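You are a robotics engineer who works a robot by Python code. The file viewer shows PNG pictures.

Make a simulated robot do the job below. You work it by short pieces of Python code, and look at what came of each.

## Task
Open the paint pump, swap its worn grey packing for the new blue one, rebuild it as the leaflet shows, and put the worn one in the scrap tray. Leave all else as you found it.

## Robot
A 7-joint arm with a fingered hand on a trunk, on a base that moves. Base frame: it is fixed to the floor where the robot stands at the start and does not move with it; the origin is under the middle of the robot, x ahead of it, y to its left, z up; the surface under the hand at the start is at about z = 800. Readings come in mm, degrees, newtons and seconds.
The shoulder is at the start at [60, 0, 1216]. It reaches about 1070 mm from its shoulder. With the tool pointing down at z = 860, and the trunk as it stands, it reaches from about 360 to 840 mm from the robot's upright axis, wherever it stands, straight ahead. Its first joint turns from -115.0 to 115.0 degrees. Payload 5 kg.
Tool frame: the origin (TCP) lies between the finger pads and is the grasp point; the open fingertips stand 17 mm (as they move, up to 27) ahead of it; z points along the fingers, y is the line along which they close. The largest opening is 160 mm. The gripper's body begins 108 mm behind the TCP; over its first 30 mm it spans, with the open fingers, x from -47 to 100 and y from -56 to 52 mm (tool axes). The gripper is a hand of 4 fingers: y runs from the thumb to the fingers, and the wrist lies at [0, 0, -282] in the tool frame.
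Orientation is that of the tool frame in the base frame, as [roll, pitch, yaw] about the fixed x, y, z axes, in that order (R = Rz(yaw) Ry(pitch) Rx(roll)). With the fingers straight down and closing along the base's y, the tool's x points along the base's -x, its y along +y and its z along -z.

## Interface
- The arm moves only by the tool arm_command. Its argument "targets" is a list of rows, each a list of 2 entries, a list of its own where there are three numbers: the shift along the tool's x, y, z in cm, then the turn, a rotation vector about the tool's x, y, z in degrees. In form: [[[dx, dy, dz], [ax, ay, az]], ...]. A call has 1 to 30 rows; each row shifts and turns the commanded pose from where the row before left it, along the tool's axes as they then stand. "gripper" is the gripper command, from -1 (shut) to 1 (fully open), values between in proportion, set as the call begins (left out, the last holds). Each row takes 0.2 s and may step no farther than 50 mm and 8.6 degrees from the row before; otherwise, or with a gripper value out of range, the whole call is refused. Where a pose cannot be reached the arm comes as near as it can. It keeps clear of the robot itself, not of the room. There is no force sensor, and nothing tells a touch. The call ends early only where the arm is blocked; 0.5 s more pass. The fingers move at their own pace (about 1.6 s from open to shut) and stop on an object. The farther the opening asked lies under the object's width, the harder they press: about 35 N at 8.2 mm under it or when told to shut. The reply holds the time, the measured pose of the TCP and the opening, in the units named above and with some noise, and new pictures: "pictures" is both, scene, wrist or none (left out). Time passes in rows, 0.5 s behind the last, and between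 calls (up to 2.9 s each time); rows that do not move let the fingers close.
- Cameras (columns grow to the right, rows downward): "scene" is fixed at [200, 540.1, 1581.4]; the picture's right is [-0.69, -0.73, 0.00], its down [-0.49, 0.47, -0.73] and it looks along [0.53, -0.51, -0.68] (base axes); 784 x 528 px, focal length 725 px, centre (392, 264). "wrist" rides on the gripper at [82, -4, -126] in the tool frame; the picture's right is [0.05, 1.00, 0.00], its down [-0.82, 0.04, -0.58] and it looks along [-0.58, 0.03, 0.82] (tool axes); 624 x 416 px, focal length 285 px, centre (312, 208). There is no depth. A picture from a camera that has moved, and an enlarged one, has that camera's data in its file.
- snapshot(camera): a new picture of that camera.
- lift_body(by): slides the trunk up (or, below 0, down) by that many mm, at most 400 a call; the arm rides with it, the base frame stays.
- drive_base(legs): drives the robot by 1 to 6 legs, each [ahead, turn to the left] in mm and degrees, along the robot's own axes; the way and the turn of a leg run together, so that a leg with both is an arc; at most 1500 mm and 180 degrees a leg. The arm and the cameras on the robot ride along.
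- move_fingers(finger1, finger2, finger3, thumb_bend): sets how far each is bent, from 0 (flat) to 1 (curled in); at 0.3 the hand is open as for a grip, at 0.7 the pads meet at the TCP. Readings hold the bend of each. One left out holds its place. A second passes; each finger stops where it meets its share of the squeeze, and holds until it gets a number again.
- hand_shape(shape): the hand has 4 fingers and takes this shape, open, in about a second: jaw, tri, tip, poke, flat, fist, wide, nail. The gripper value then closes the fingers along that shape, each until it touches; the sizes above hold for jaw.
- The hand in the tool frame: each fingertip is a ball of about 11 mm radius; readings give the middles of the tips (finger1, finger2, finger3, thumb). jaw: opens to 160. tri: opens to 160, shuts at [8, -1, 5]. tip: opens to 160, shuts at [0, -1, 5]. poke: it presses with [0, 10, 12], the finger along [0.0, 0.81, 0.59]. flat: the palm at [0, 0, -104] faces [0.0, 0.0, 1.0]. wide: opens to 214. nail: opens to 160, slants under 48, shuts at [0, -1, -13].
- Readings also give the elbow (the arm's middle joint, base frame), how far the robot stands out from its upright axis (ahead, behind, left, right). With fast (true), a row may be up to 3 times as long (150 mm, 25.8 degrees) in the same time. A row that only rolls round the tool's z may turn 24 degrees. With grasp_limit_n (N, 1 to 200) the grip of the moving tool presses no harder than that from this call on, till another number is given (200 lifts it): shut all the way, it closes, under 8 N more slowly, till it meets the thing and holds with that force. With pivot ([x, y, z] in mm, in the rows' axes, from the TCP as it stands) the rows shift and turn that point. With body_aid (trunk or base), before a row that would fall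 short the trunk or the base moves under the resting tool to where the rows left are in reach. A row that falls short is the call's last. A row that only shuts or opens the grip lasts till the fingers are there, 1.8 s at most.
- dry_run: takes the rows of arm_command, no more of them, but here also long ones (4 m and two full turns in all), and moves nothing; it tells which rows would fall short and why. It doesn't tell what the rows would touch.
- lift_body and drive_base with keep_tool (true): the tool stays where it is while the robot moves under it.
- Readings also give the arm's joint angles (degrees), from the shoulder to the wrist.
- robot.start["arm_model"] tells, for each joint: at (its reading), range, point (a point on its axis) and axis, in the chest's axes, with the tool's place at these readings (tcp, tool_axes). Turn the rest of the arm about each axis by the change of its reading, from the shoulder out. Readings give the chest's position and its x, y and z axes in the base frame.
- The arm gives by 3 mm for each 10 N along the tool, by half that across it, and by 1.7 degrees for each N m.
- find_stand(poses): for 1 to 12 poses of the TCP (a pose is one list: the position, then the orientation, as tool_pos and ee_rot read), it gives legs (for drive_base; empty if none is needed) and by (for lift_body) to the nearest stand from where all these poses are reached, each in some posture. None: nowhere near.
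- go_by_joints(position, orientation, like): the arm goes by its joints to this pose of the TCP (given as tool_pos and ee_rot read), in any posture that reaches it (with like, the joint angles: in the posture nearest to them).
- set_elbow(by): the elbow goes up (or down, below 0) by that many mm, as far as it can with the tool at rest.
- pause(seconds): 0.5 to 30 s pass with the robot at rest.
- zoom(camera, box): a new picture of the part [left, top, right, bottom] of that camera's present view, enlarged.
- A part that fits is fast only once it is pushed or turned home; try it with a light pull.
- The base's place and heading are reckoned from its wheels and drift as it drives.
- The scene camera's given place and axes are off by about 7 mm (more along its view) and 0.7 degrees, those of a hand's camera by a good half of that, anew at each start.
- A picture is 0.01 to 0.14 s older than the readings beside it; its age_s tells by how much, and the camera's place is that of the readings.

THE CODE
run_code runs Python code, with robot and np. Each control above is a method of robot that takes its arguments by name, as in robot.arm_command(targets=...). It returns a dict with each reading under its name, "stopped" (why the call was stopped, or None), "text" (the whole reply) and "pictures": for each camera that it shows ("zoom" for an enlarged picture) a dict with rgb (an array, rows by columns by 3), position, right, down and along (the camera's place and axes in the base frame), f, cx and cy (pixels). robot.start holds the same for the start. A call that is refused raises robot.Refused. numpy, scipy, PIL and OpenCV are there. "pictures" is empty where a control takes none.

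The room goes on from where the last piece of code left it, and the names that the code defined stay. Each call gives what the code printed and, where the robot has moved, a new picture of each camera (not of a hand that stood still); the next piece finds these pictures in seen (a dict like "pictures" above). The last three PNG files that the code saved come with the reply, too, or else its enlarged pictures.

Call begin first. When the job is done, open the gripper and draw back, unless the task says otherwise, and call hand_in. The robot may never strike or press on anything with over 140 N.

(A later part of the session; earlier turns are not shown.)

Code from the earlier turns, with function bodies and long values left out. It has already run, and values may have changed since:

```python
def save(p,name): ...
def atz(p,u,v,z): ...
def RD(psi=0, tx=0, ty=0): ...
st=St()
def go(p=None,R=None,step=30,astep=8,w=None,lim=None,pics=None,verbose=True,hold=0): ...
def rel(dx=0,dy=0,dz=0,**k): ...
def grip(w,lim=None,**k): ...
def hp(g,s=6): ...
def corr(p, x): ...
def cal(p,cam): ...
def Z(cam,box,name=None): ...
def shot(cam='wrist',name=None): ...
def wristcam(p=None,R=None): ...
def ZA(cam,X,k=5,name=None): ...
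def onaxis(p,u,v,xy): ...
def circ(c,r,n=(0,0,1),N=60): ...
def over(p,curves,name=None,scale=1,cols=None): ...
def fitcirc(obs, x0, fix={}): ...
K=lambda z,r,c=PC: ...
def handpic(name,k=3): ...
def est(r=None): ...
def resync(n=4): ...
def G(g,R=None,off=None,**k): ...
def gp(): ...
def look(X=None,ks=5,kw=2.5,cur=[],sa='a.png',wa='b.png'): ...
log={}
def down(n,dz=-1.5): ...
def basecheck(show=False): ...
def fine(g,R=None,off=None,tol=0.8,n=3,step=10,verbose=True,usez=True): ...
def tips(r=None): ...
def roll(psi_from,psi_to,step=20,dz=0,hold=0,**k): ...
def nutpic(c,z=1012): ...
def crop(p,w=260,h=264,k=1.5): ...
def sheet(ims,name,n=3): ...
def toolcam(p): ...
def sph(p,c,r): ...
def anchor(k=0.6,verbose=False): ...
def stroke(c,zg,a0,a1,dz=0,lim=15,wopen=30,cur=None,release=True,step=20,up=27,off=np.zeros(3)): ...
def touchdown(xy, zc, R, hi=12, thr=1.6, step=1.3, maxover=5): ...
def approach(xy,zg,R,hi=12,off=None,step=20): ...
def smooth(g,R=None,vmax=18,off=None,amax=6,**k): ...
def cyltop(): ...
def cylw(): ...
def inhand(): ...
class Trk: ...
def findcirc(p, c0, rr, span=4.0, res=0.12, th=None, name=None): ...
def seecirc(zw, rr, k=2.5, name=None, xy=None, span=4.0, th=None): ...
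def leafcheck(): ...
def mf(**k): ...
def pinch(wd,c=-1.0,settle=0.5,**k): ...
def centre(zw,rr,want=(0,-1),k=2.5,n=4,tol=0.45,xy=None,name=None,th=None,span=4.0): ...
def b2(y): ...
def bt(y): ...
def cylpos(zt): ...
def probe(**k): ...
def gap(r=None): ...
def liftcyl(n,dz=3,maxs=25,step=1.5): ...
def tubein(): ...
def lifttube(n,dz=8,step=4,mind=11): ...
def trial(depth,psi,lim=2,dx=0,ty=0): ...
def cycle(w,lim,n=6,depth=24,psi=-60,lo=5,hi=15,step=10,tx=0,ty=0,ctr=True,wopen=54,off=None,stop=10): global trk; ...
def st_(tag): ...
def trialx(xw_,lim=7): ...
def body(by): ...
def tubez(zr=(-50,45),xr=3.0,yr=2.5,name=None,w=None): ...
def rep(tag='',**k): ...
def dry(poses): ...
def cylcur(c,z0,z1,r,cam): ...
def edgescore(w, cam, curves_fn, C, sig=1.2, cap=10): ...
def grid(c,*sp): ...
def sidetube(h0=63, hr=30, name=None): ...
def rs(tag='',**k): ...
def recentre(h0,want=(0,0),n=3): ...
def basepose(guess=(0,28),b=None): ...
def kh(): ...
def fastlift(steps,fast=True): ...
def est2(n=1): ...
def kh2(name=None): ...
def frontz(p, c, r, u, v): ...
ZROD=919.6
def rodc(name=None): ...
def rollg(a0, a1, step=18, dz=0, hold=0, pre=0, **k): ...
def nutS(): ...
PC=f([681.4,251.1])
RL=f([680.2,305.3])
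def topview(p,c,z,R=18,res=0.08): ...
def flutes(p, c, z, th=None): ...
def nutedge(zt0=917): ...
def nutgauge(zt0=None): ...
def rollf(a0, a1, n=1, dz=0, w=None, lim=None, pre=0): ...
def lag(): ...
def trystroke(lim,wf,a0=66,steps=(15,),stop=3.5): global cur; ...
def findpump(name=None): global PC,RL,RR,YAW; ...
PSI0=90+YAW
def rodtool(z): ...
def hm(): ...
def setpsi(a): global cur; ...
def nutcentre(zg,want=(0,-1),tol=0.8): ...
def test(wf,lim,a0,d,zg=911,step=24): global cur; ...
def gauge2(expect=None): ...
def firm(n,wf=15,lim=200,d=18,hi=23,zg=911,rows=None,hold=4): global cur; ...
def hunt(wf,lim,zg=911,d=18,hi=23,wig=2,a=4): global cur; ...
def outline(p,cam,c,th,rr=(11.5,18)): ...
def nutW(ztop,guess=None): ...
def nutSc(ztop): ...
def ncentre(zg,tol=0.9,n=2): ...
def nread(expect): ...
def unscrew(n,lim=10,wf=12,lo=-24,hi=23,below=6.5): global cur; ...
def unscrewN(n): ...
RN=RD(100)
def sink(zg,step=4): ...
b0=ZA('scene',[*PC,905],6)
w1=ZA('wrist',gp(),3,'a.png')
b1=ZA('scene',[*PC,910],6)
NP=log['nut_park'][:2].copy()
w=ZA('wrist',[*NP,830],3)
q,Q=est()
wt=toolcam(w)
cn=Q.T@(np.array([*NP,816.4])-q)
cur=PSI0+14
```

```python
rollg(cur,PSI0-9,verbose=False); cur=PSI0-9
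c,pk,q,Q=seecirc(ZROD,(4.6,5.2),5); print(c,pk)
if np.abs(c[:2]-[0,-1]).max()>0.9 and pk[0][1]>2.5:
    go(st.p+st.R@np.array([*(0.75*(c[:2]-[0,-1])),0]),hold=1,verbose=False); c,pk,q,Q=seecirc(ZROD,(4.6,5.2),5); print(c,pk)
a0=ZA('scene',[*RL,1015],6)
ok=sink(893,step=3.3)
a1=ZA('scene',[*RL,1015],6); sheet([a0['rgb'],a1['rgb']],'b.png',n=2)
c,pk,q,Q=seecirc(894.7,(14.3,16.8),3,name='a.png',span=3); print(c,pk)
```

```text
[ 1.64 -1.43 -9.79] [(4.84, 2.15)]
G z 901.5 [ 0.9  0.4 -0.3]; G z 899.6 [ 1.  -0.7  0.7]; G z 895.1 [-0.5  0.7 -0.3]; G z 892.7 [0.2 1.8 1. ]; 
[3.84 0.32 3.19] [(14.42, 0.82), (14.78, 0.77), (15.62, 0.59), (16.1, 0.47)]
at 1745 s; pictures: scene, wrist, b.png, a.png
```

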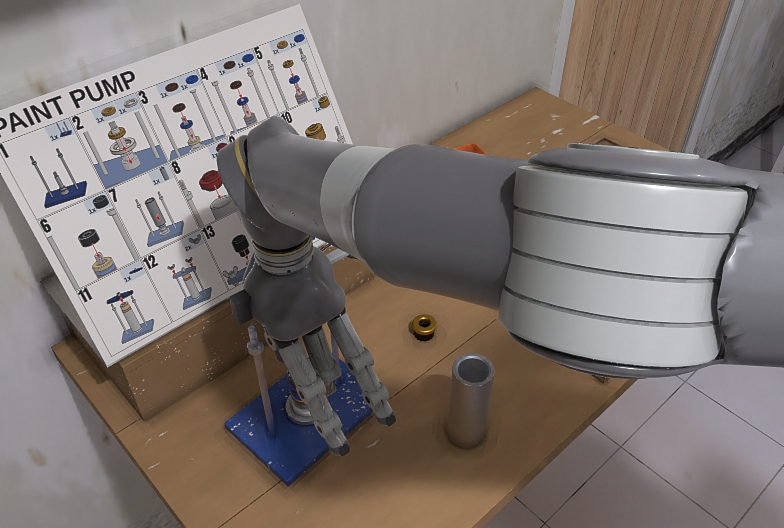

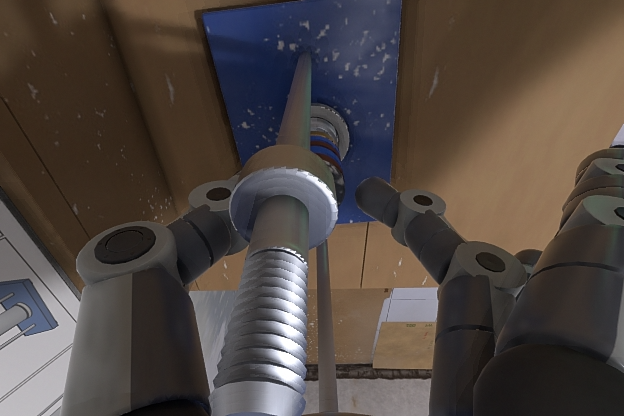

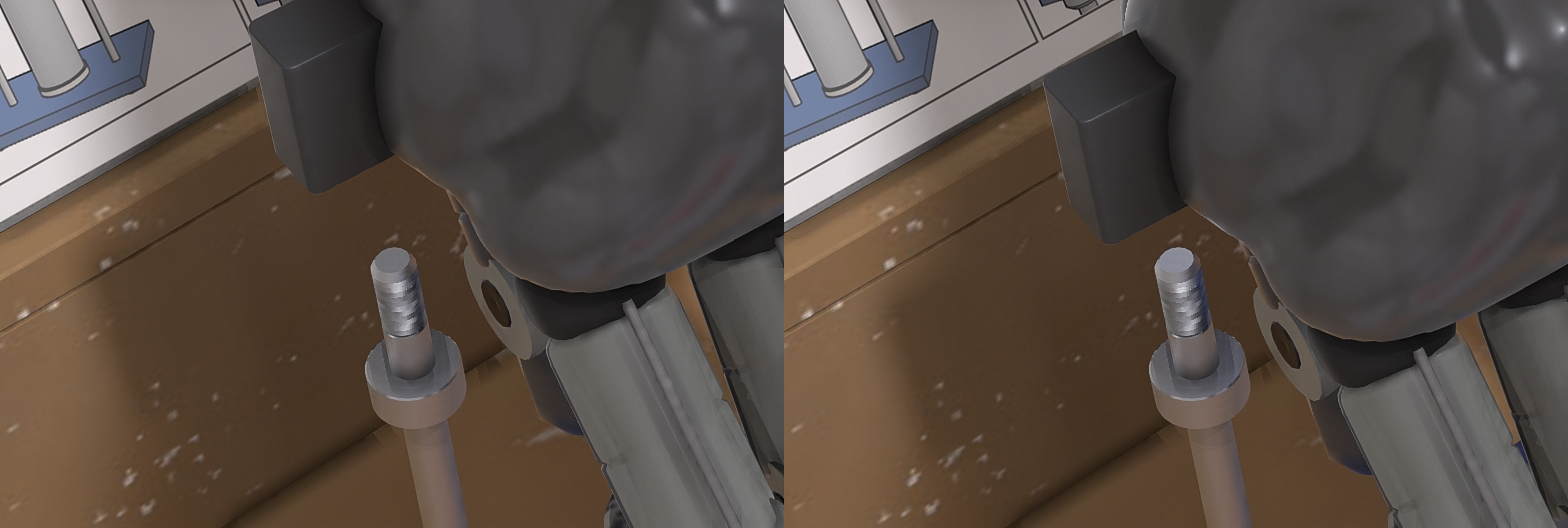

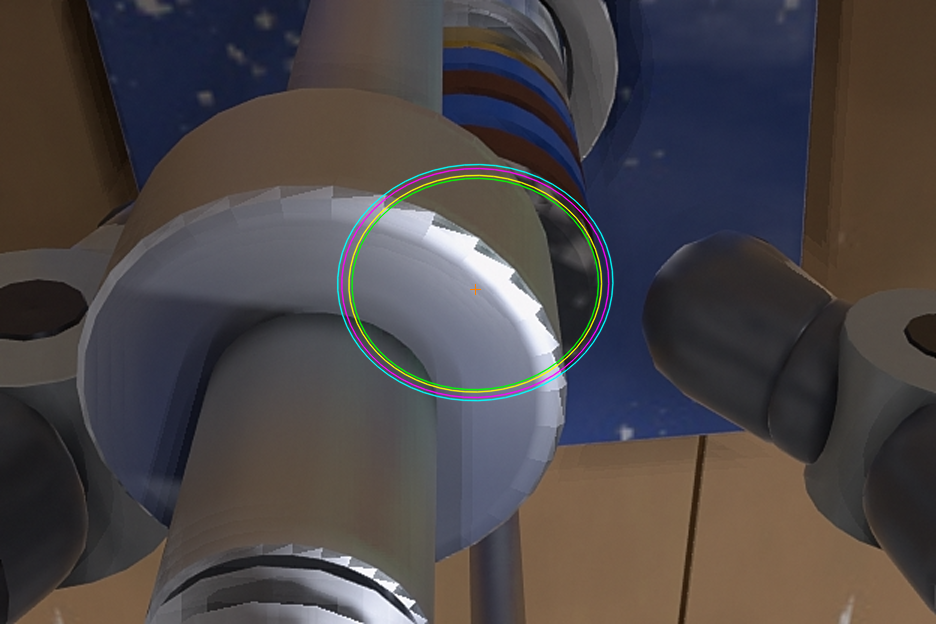

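```python
grip(20,lim=4,hold=5,verbose=False); print(gap(),lag())
body(12); print(gap(),lag())
body(32); print(gap(),lag())
rollg(cur,PSI0+14,verbose=False,step=8); cur=PSI0+14
w1=ZA('wrist',gp(),3,'a.png'); b1=ZA('scene',[*PC,905],6,'b.png')
```

```text
29.3 (array([0.2, 1.8, 0.9]), np.float64(-0.1))
29.3 (array([0.8, 0.5, 0.1]), np.float64(-0.1))
29.3 (array([1.2, 0.6, 0.6]), np.float64(-0.1))
at 1750 s; pictures: scene, wrist, a.png, b.png
```

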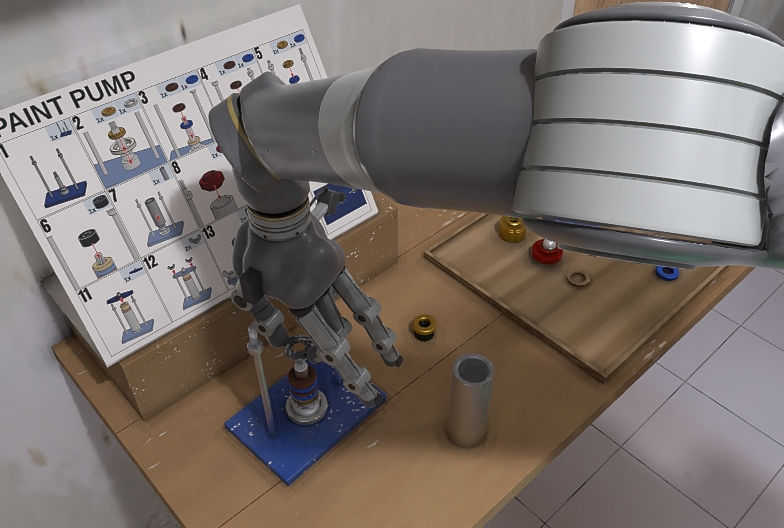

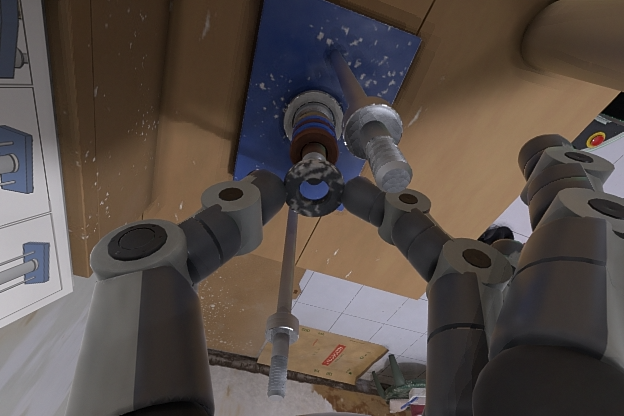

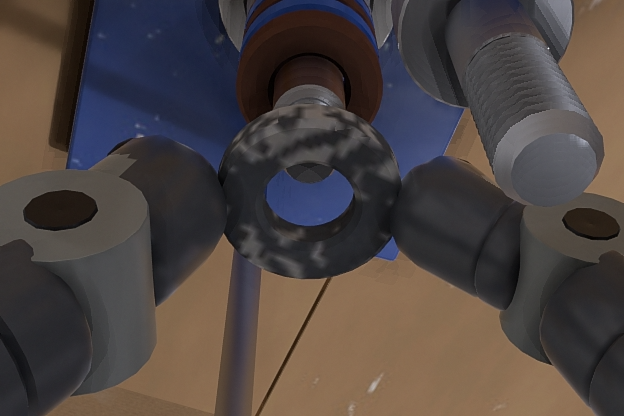

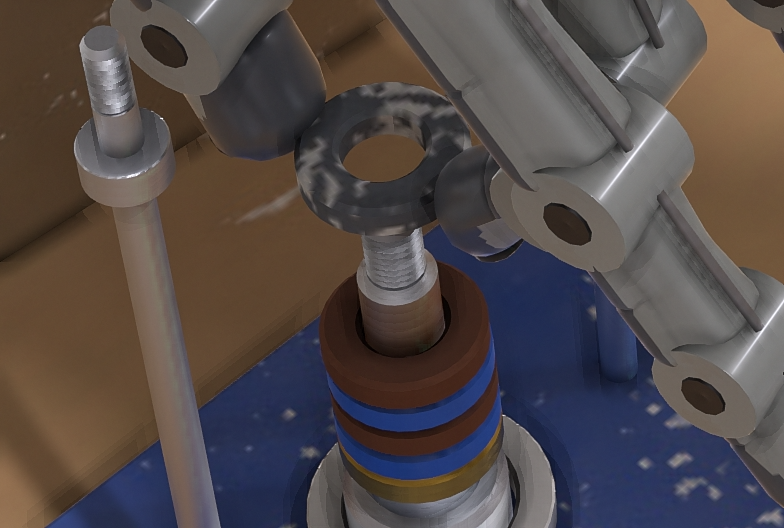

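```python
anchor(0.6); rel(dz=1060-gp()[2],step=20,verbose=False)
smooth([600,60,1060],RD(cur),vmax=30)
body(-60); rel(dz=60,verbose=False)
roll(cur-360,0,step=20,verbose=False); anchor(0.7,True); print(st.r['joint angles'],gap())
smooth([515,-200,1000],RD(0),vmax=30); anchor(0.6)
smooth([515,-200,850],RD(0),vmax=30); print(gap())
g=touchdown([515,-200],820.8,RD(0))
w=ZA('wrist',gp(),3,'a.png')
```

```text
t1755 pos [599.6, 59.5, 1065.1] err [ 0.55 -0.19 -0.1 ] rerr [0.03 0.22 0.05] w 29.5 tips [-0.4, 24.3, 6.2] [0.2, -28.0, 4.2] 
anchor [ 0.14 -1.52  0.68] [-0.15 -0.12  0.15]
[-7.5, 30.2, -1.5, 102.9, -13.6, 54.7, -99.1] 19.5
t1763 pos [517.2, -195.6, 1004.2] err [ 2.2  3.4 -1. ] rerr [ 0.1 -0.  -0.1] w 19.3 tips [0.2, 20.2, 6.6] [0.0, -22.3, 4.4] 
t1765 pos [515.6, -200.9, 856.0] err [ 0.6 -1.9  0.8] rerr [ 0.   0.1 -0.2] w 19.3 tips [0.2, 20.2, 6.6] [0.0, -22.3, 4.4] 
19.5
touchdown [(np.float64(822.7), np.float64(-0.8)), (np.float64(821.4), np.float64(0.2)), (np.float64(820.1), np.float64(1.2)), (np.float64(818.8), np.float64(2.1))]
at 1769 s; pictures: scene, wrist, a.png
```

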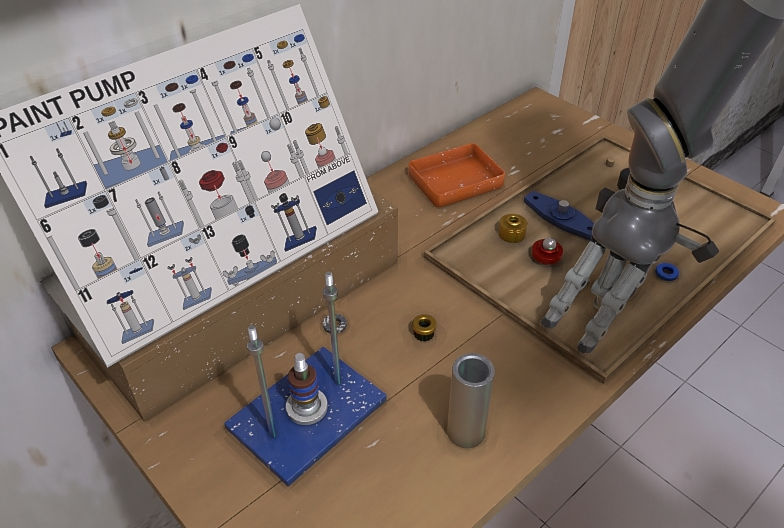

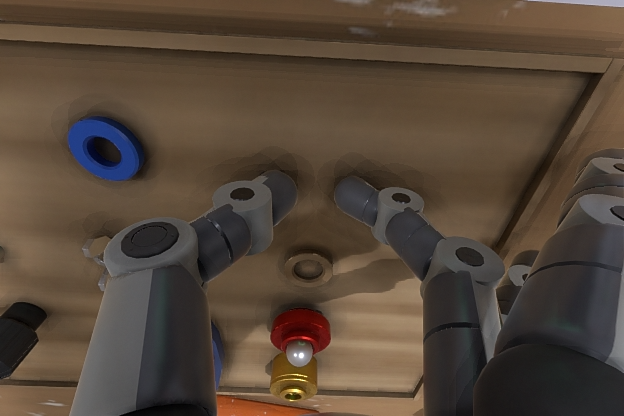

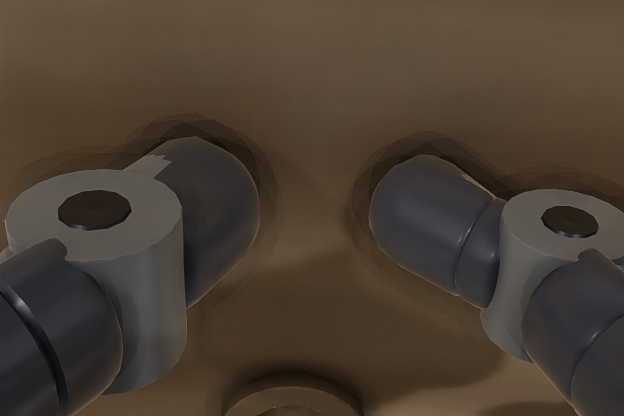

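```python
rel(dz=80,step=20,verbose=False); grip(44,verbose=False)
b=Z('scene',[300,295,460,360]); 
p=Z('scene',[311,308,359,340]); 
X=atz(p,392,264,808); print(X)
c,pk=findcirc(p,X,(7.5,17),span=5,name='a.png'); print(c,pk); save(b,'b.png')
findpump()
```

```text
[766.49 123.56 808.  ]
[769.05 122.04 808.  ] [(8.34, 1.57), (16.86, 2.1)]
pump: n 5 res 0.41 turn 3.16 PC [674.3  247.24]
at 1771 s; pictures: scene, wrist, a.png, b.png
```

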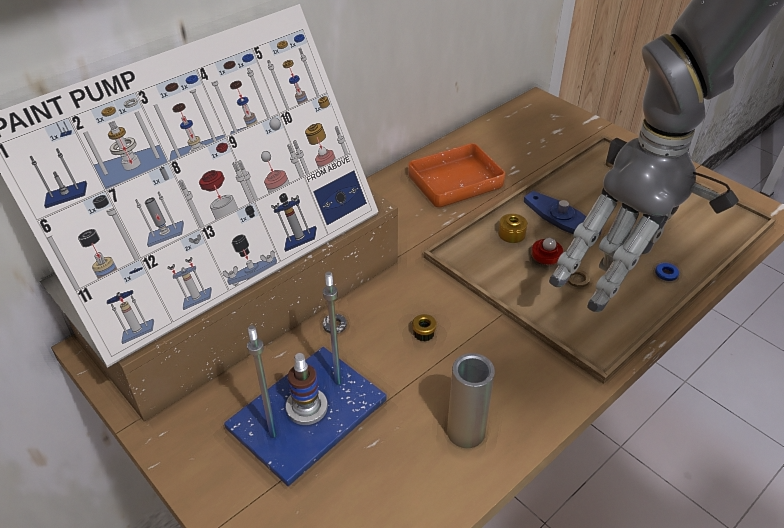

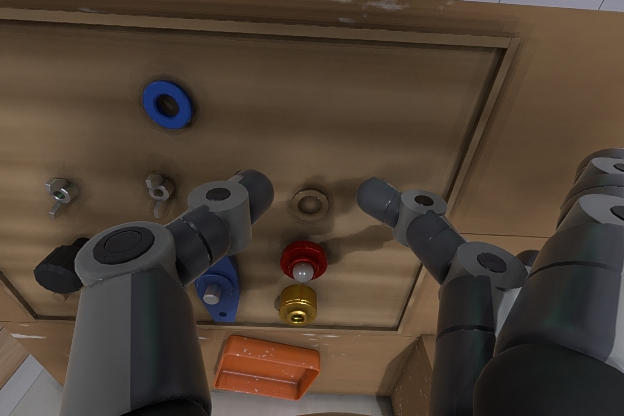

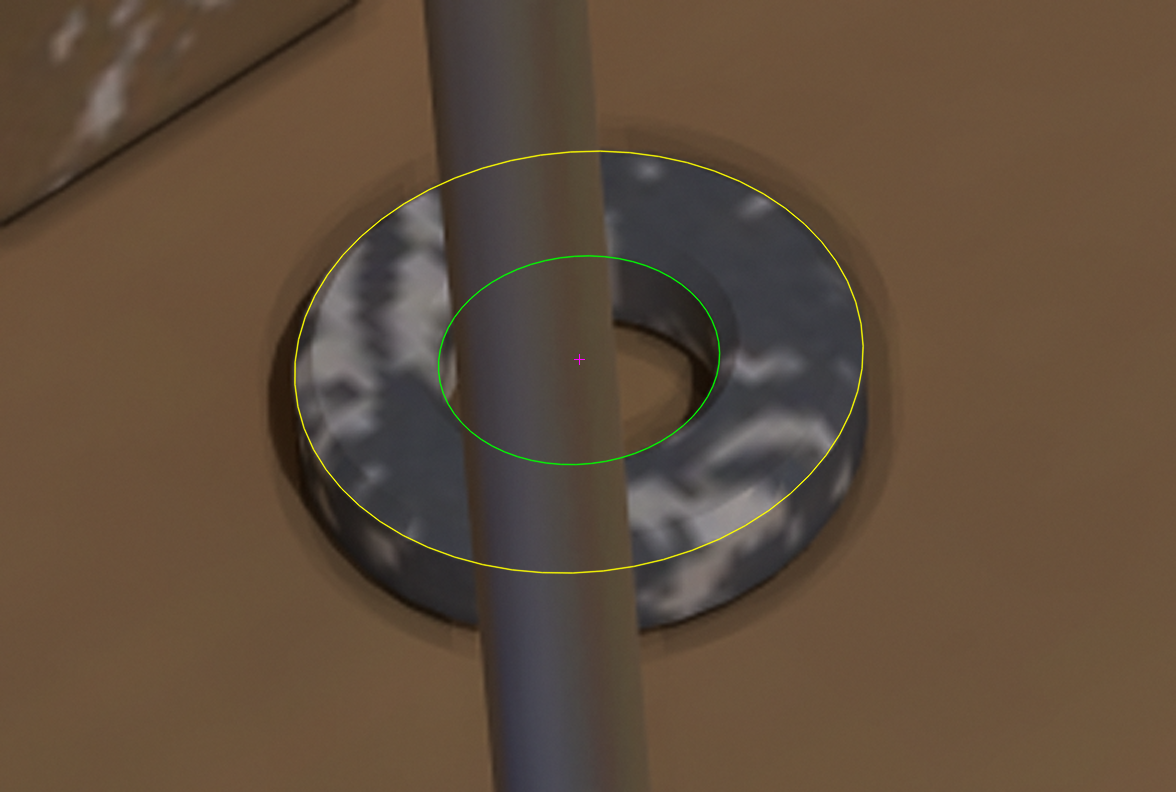

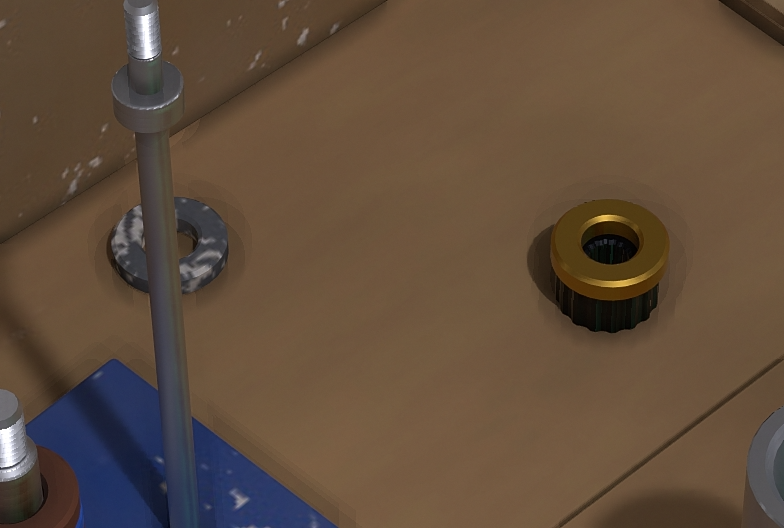

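```python
GREY=np.array([769.05,122.04+1])
anchor(0.6); G([500,-307,900],RD(-50),verbose=False)
st.r=robot.hand_shape(shape='nail'); ims=[]
for w in (60,48,43,33,26):
    grip(w,lim=5,hold=4,verbose=False); print(w,st.r['width'],st.r['fingertips'],st.r['bend'])
    if w in (43,33): ims.append(ZA('scene',gp(),6)['rgb'])
grip(44,hold=3,verbose=False)
sheet(ims,'a.png',n=2)
```

```text
60 60.1 [[30.3, 123.9, -15.3], [0.6, 39.7, -3.2], [-30.1, 122.2, -11.8], [-0.4, -42.0, -4.1]] [0.01, 0.57, 0.03, 0.42]
48 48.7 [[30.0, 125.2, -15.1], [0.1, 34.6, -10.9], [-29.9, 119.7, -11.1], [-0.8, -37.0, -13.9]] [0.01, 0.62, 0.04, 0.45]
43 41.6 [[29.4, 124.0, -14.0], [0.2, 32.2, -11.8], [-29.3, 121.5, -12.5], [-0.6, -34.9, -13.7]] [0.01, 0.64, 0.03, 0.5]
33 33.5 [[29.6, 125.0, -14.7], [0.8, 27.9, -12.0], [-30.9, 120.7, -11.4], [0.4, -28.9, -14.2]] [0.01, 0.67, 0.04, 0.52]
26 26.1 [[29.0, 123.6, -15.2], [0.2, 23.9, -12.2], [-29.6, 125.1, -15.2], [0.8, -25.8, -13.6]] [0.02, 0.69, 0.02, 0.54]
at 1786 s; pictures: scene, wrist, a.png
```

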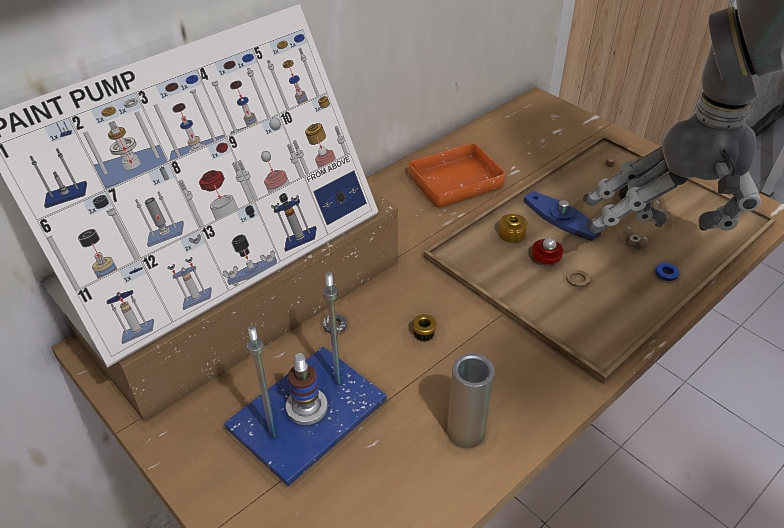

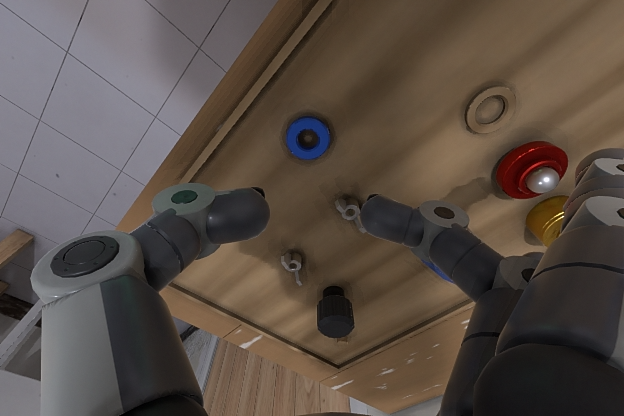

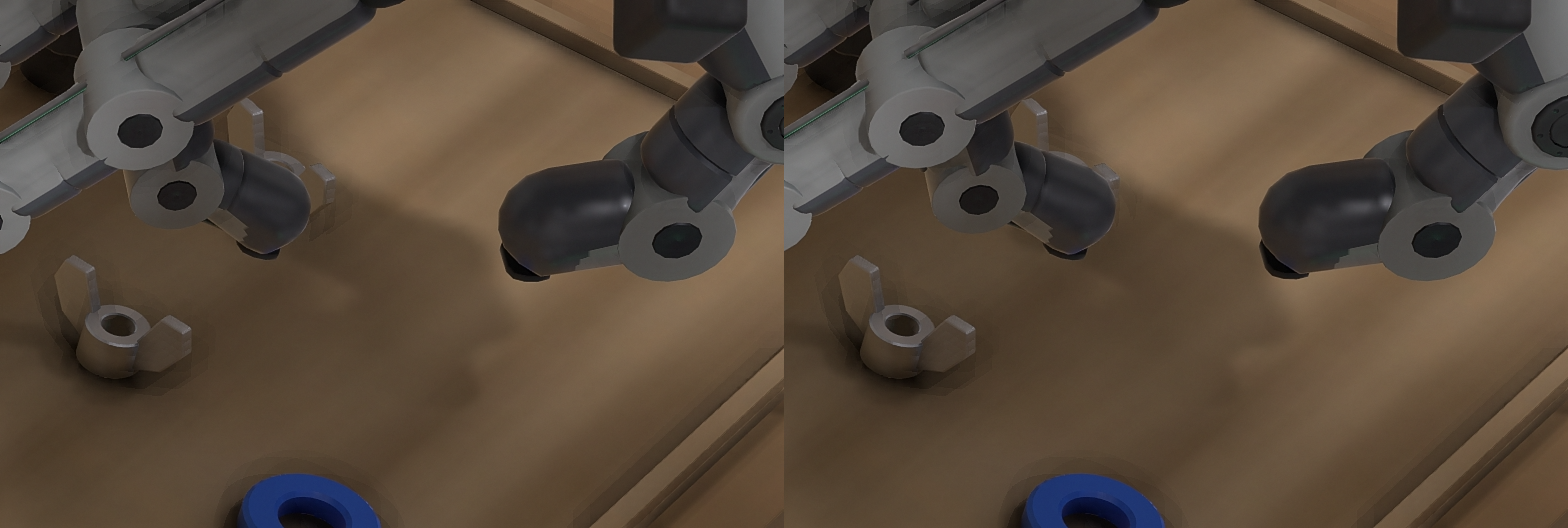

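```python
def T(p,R=None,**k):   # put the tool origin (y=-1 line) at p
    return G(p,R,off=np.array([0,-1.,0]),**k)
def tp(): return st.p+st.R@np.array([0,-1.,0])
def estT(): q,Q=est(); return q+Q@np.array([0,-1.,0])
BL=np.array([499.4,-306.9]); RB=RD(-3)
T([*BL,850],RB,hold=1,verbose=False); anchor(0.7,True)
T([*BL,825],RB,step=10,hold=1,verbose=False); anchor(0.5)
c=centre(816.2,(14.5,17.0),k=3,xy=BL,tol=0.5,n=4,name='a.png'); print(estT())
```

```text
anchor [-0.62  0.59 -1.88] [ 0.27 -0.02  0.15]
centre [ 0.47 -3.69  8.62] []
centre [ 0.98 -1.24  8.45] []
centre [ 0.53 -1.8   7.47] [(16.78, 3.37)]
centre [ 0.69 -1.8   7.57] [(16.78, 3.4)]
[ 498.71 -308.84  823.76]
at 1790 s; pictures: scene, wrist, a.png
```

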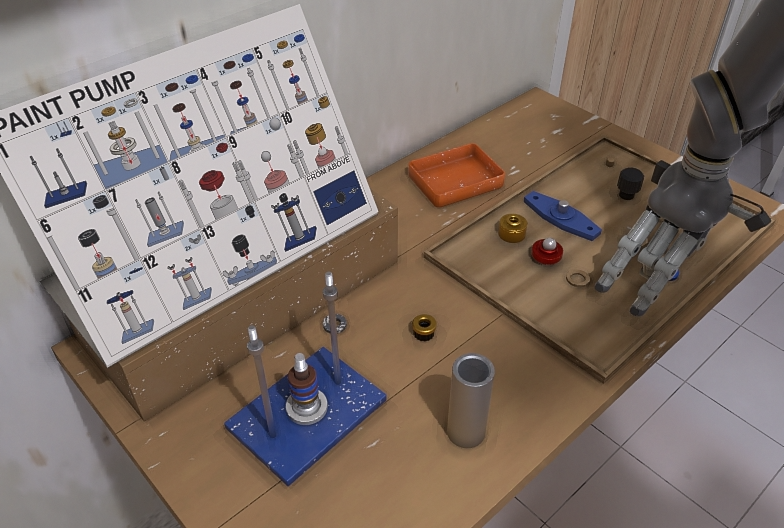

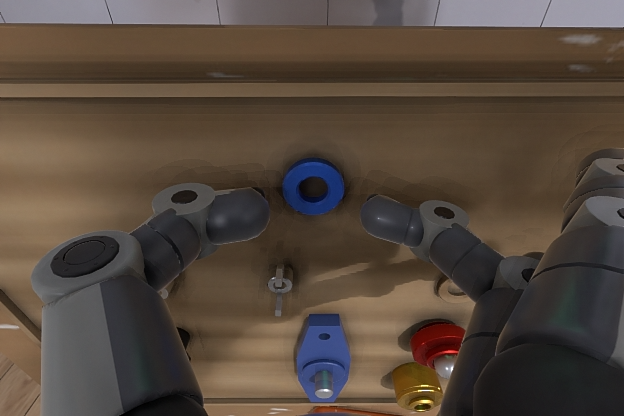

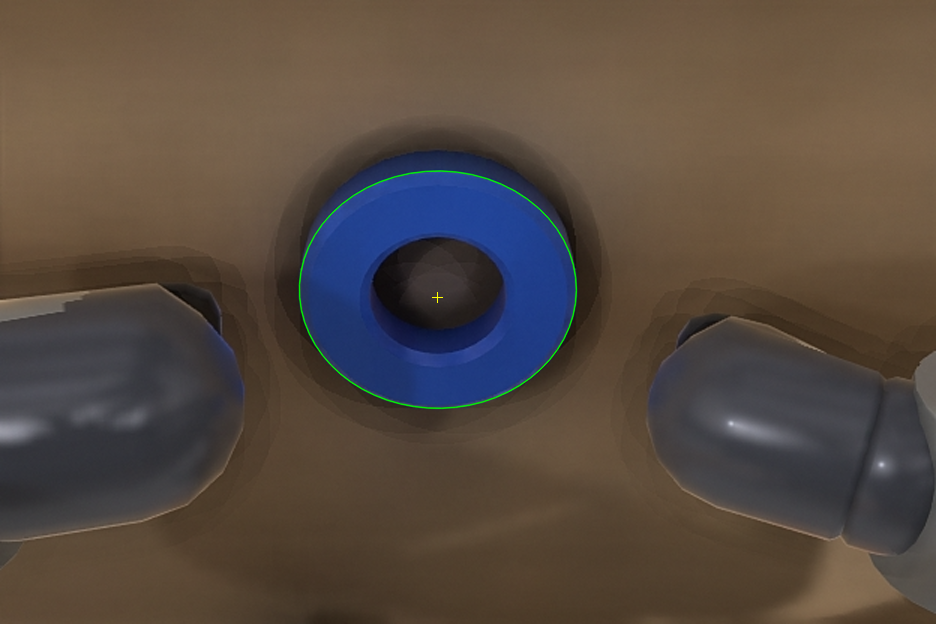

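```python
def trunktouch(zexp,step=1.2,thr=1.3,over=4):
    z=estT()[2]; body(-(z-zexp-3.5)); e0=np.mean([(est()[0]-st.p)[2]]); out=[]
    while True:
        body(-step); q,Q=est(); e=(q-st.p)[2]-e0; out.append((round(q[2],1),round(e,1)))
        if e>thr or st.p[2]+e0<zexp-over: break
    print('touch',out)
trunktouch(807.5)
w0=ZA('wrist',tp(),3)
grip(0,lim=5,hold=2,verbose=False); print(gap(),lag(),st.r['fingertips']); w1=ZA('wrist',tp(),3)
rel(dz=16,step=8,verbose=False); print(gap()); w2=ZA('wrist',tp(),3)
st.r=robot.pause(seconds=6); print(gap()); w3=ZA('wrist',tp(),3)
sheet([w0['rgb'],w1['rgb'],w2['rgb'],w3['rgb']],'a.png',n=2)
```

```text
touch [(np.float64(810.2), np.float64(-0.0)), (np.float64(809.3), np.float64(0.3)), (np.float64(807.9), np.float64(0.1)), (np.float64(806.9), np.float64(0.3)), (np.float64(805.9), np.float64(0.5)), (np.float64(805.7), np.float64(1.5))]
28.3 (array([0.7, 1.6, 1.6]), np.float64(0.0)) [[29.6, 122.9, -12.5], [0.1, 23.9, -12.2], [-29.4, 122.4, -13.1], [-0.4, -27.4, -14.1]]
25.3
25.3
at 1802 s; pictures: scene, wrist, a.png
```

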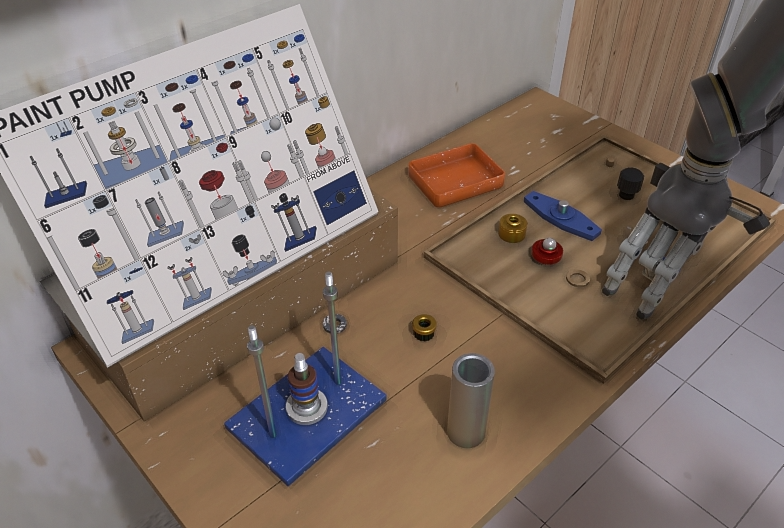

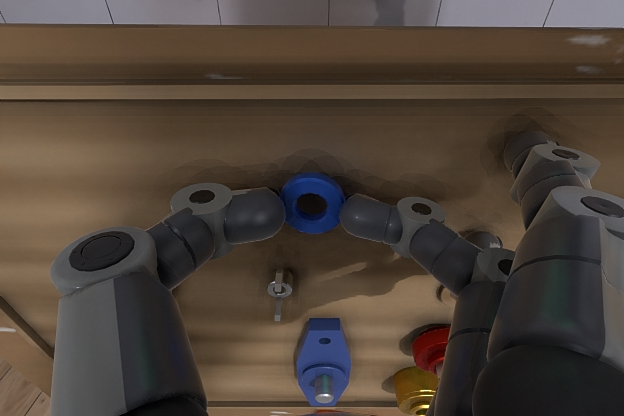

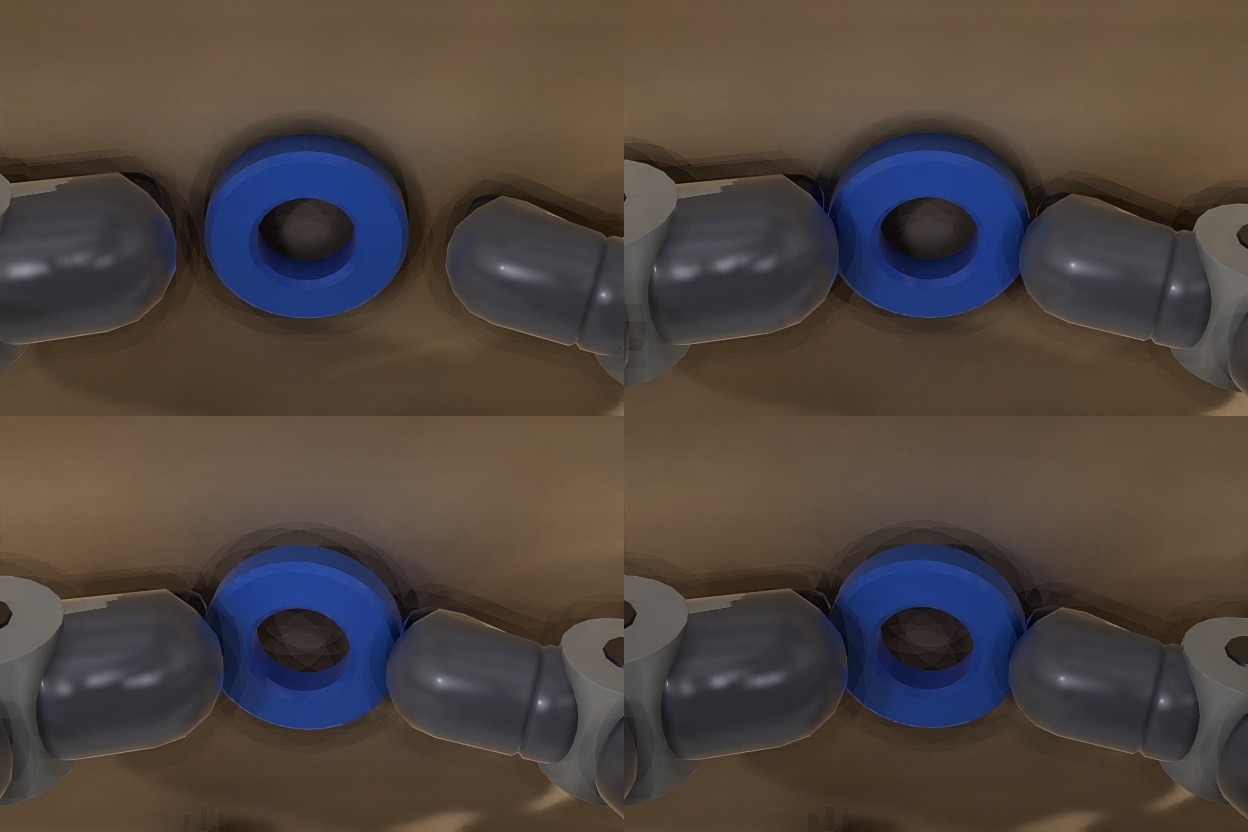

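```python
OT=np.array([0,-1.,0])
def ringin(zt=-8.5,name=None):
    w=Z('wrist',[260,168,364,238]); wt=toolcam(w); c,pk=findcirc(wt,[0,-1,zt],(7.5,17.2),span=4,name=name); return c.round(2),pk
print(ringin(name='a.png'))
PSI0=90+YAW; cur=PSI0-180+14
smooth([*tp()[:2],872],RB,off=OT,vmax=10)
smooth(tp(),RD(cur),off=OT,amax=6); print(gap(),ringin())
if gap()>20:
    anchor(0.6); smooth([610,-40,960],RD(cur),off=OT,vmax=22); print(gap(),ringin())
if gap()>20:
    anchor(0.6); smooth([650,120,1040],RD(cur),off=OT,vmax=22); smooth([*PC,1040],RD(cur),off=OT,vmax=18); anchor(0.6)
    smooth([*PC,950],RD(cur),off=OT,vmax=15); anchor(0.5); print(gap(),ringin(name='b.png'))
```

```text
(array([ 0.38, -2.72, -8.5 ]), [(8.22, 2.47), (16.62, 1.45), (16.98, 1.53)])
t1804 pos [499.0, -306.1, 872.0] err [1.85 2.74 0.  ] rerr [ 0.29 -0.12  0.  ] w 25.0 tips [-0.1, 21.7, -12.0] [0.4, -26.6, -14.6] 
t1808 pos [499.1, -308.3, 872.4] err [1.05 1.22 0.4 ] rerr [ 0.22 -0.03  0.44] w 24.9 tips [-0.1, 21.7, -12.0] [0.4, -26.6, -14.6] 
25.3 (array([ 0.44, -2.72, -8.5 ]), [(8.34, 2.67)])
t1813 pos [612.4, -40.0, 959.4] err [ 1.45 -0.31 -0.6 ] rerr [-0.    0.   -0.06] w 24.9 tips [-0.1, 21.7, -12.0] [0.4, -26.6, -14.6] 
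25.3 (array([ 0.5 , -2.66, -8.5 ]), [(8.34, 2.83), (16.5, 1.44)])
t1816 pos [652.1, 122.0, 1040.9] err [1.15 1.69 0.9 ] rerr [ 0.03 -0.09 -0.06] w 24.9 tips [-0.1, 21.7, -12.0] [0.4, -26.6, -14.6] 
t1819 pos [674.9, 248.3, 1039.4] err [-0.34  0.75 -0.6 ] rerr [ 0.1   0.03 -0.16] w 24.9 tips [-0.1, 21.7, -12.0] [0.4, -26.6, -14.6] 
t1821 pos [676.4, 248.8, 948.8] err [ 1.16  1.25 -1.2 ] rerr [ 0.16  0.16 -0.16] w 24.8 tips [-0.1, 21.7, -12.0] [0.4, -26.6, -14.6] 
25.3 (array([ 0.32, -3.44, -8.5 ]), [(8.94, 2.33), (15.3, 1.24)])
at 1821 s; pictures: scene, wrist, a.png, b.png
```

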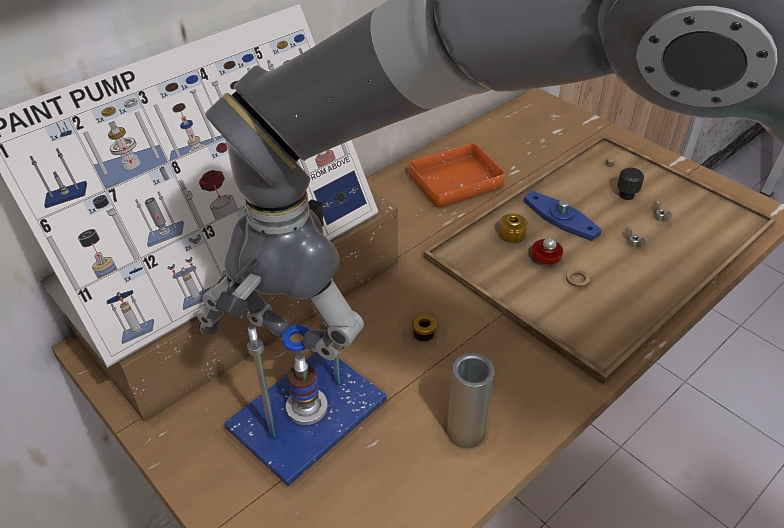

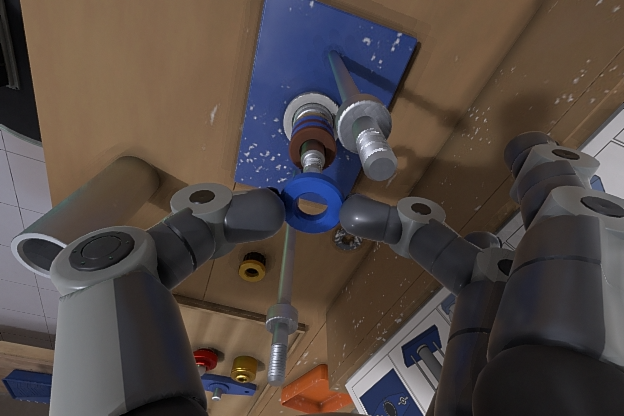

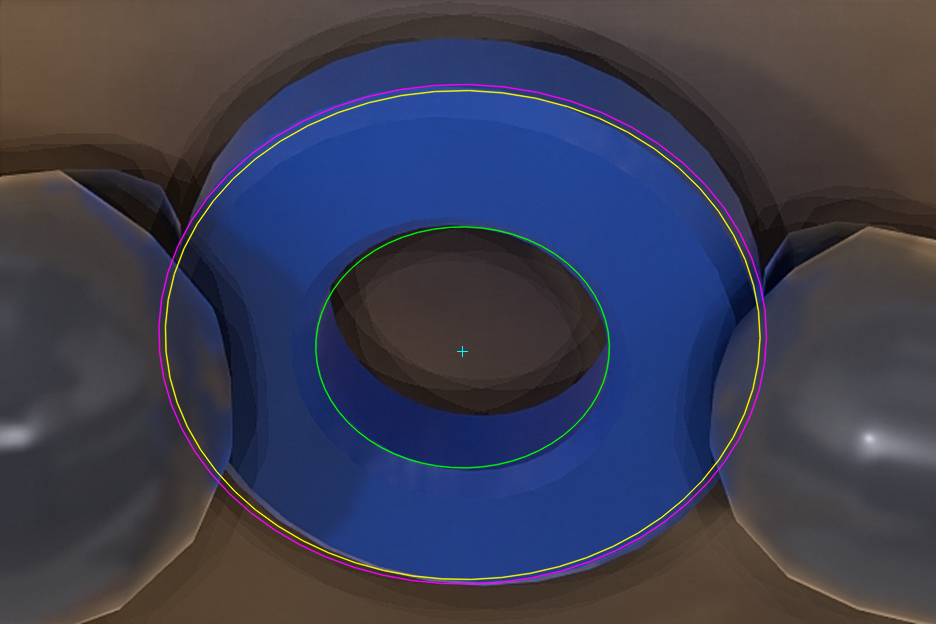

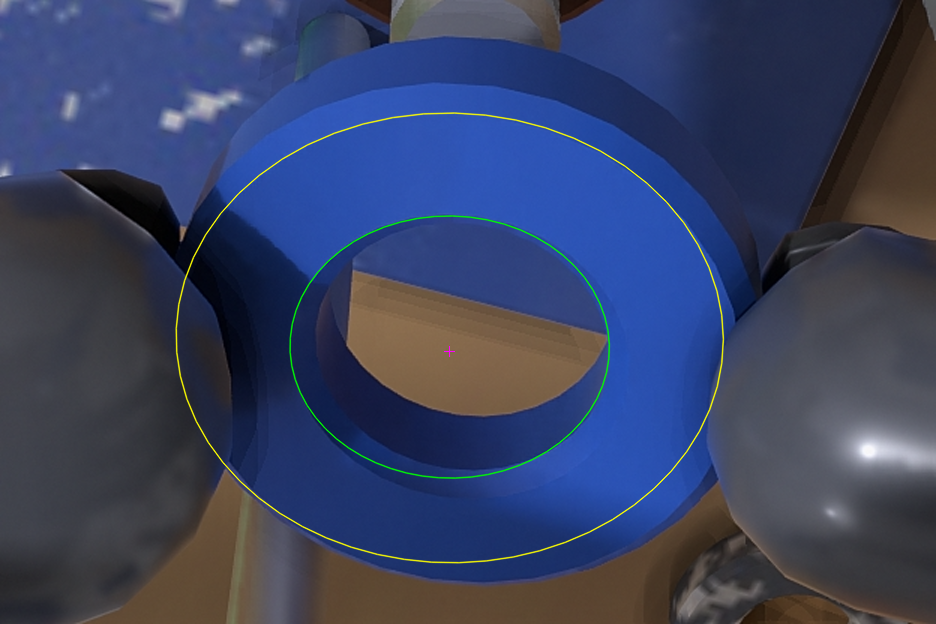

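```python
c=centre(ZROD,(4.6,5.2),want=(0.4,-2.2),k=5,tol=0.6,n=4,name='a.png')
z=estT()[2]; body(-(z-923)); print(estT(),gap()); b0=ZA('scene',[*PC,915],6)
body(-6); print(lag(),gap()); body(-5); print(lag(),gap()); b1=ZA('scene',[*PC,915],6); w=ZA('wrist',tp(),3,'c.png')
sheet([b0['rgb'],b1['rgb']],'b.png',n=2)
```

```text
centre [ 1.6  -1.21 28.44] [(4.84, 1.41)]
centre [ 1.51 -1.22 28.59] [(4.84, 1.32)]
centre [-0.62 -3.45 27.79] [(4.96, 1.06)]
centre [ 1.74 -2.12 28.22] [(4.72, 1.27)]
[675.15 248.85 924.47] 25.3
(array([0.6, 1.2, 0.9]), np.float64(-0.0)) 25.3
(array([-0.2,  0.9,  0.9]), np.float64(-0.0)) 25.3
at 1825 s; pictures: scene, wrist, a.png, c.png, b.png
```

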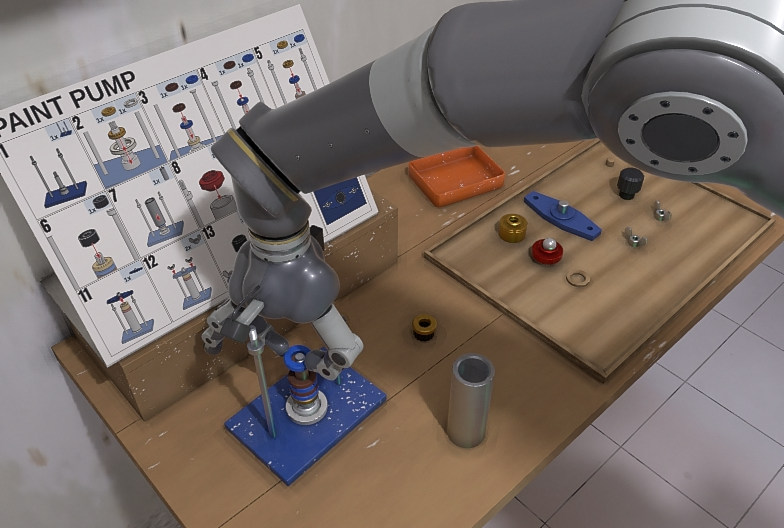

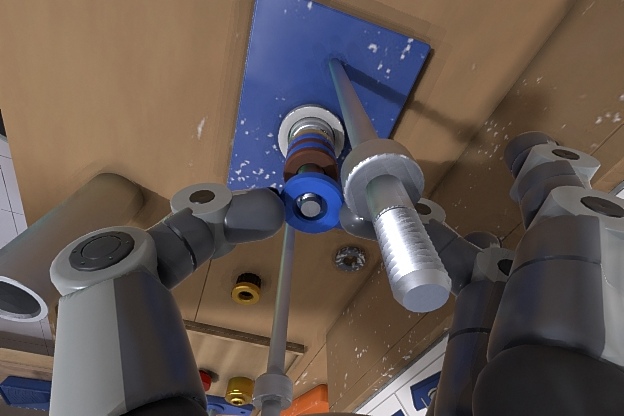

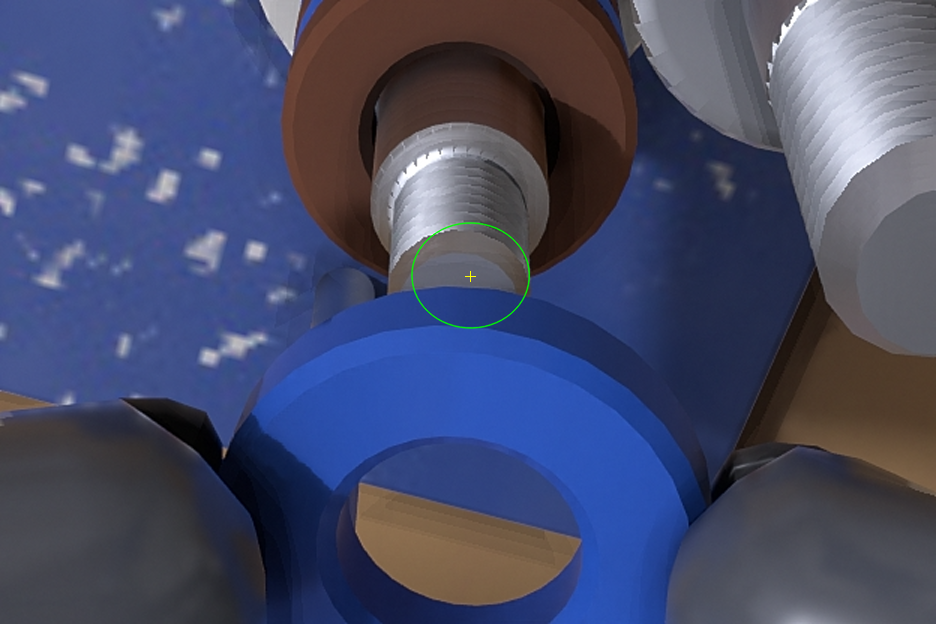

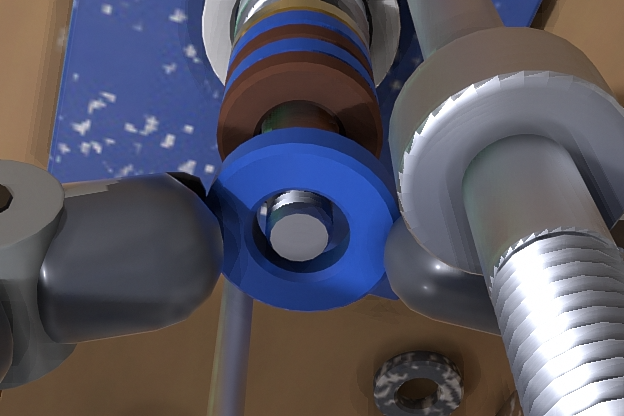

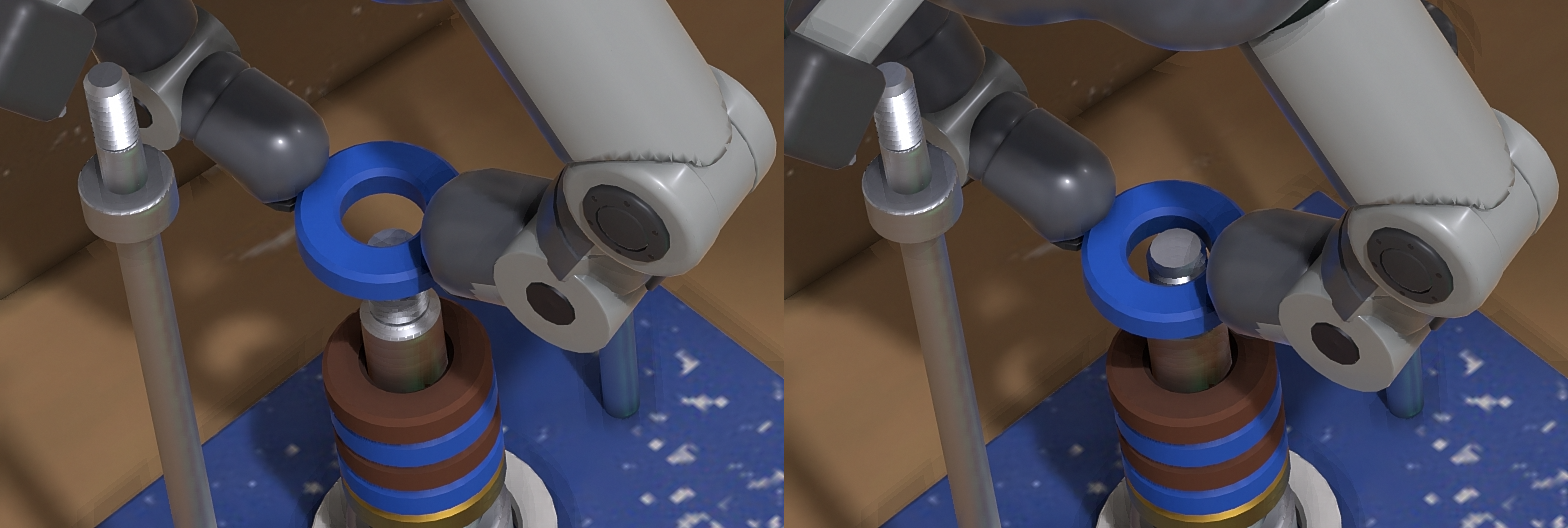

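```python
import inspect
ZA('scene',[*PC,900],6,'a.png'); ZA('wrist',[*PC,915],3,'b.png'); print(estT(), st.p, cur)
```

```text
[674.2  249.88 913.8 ] [675.81 249.81 913.19] -71.73980039205733
at 1825 s; pictures: a.png, b.png
```

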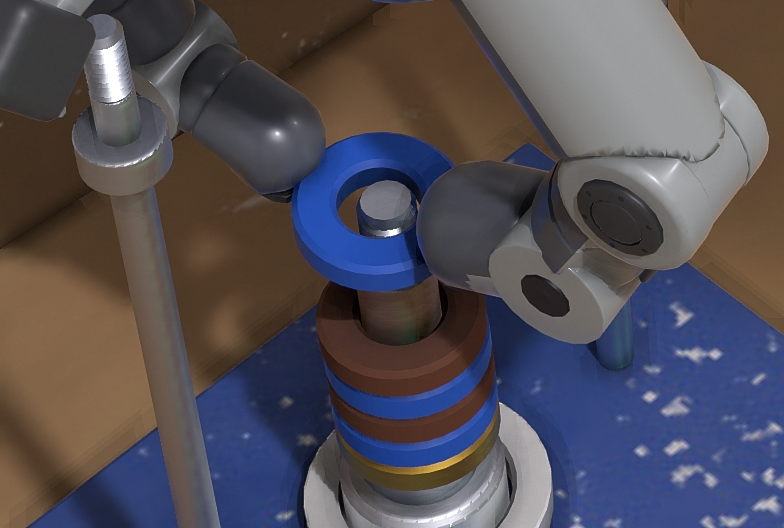

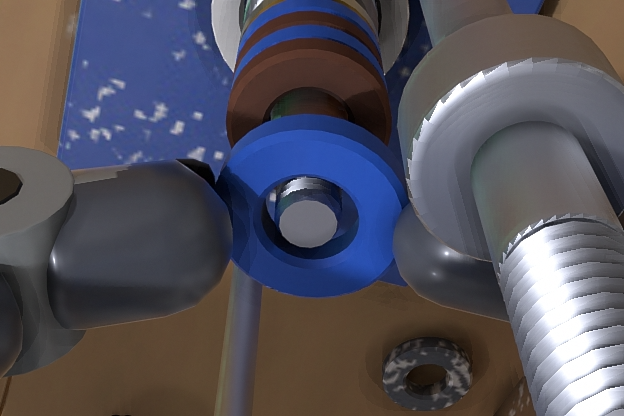

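```python
grip(44,hold=2); ZA('scene',[*PC,900],6,'a.png'); ZA('wrist',[*PC,900],3,'b.png')
```

```text
t1827 pos [675.7, 250.7, 913.7] err [-0.11  0.89  0.51] rerr [ 0.15  0.04 -0.03] w 42.0 tips [-0.6, 32.3, -10.6] [0.1, -36.1, -14.5]
at 1827 s; pictures: scene, wrist, a.png, b.png
```

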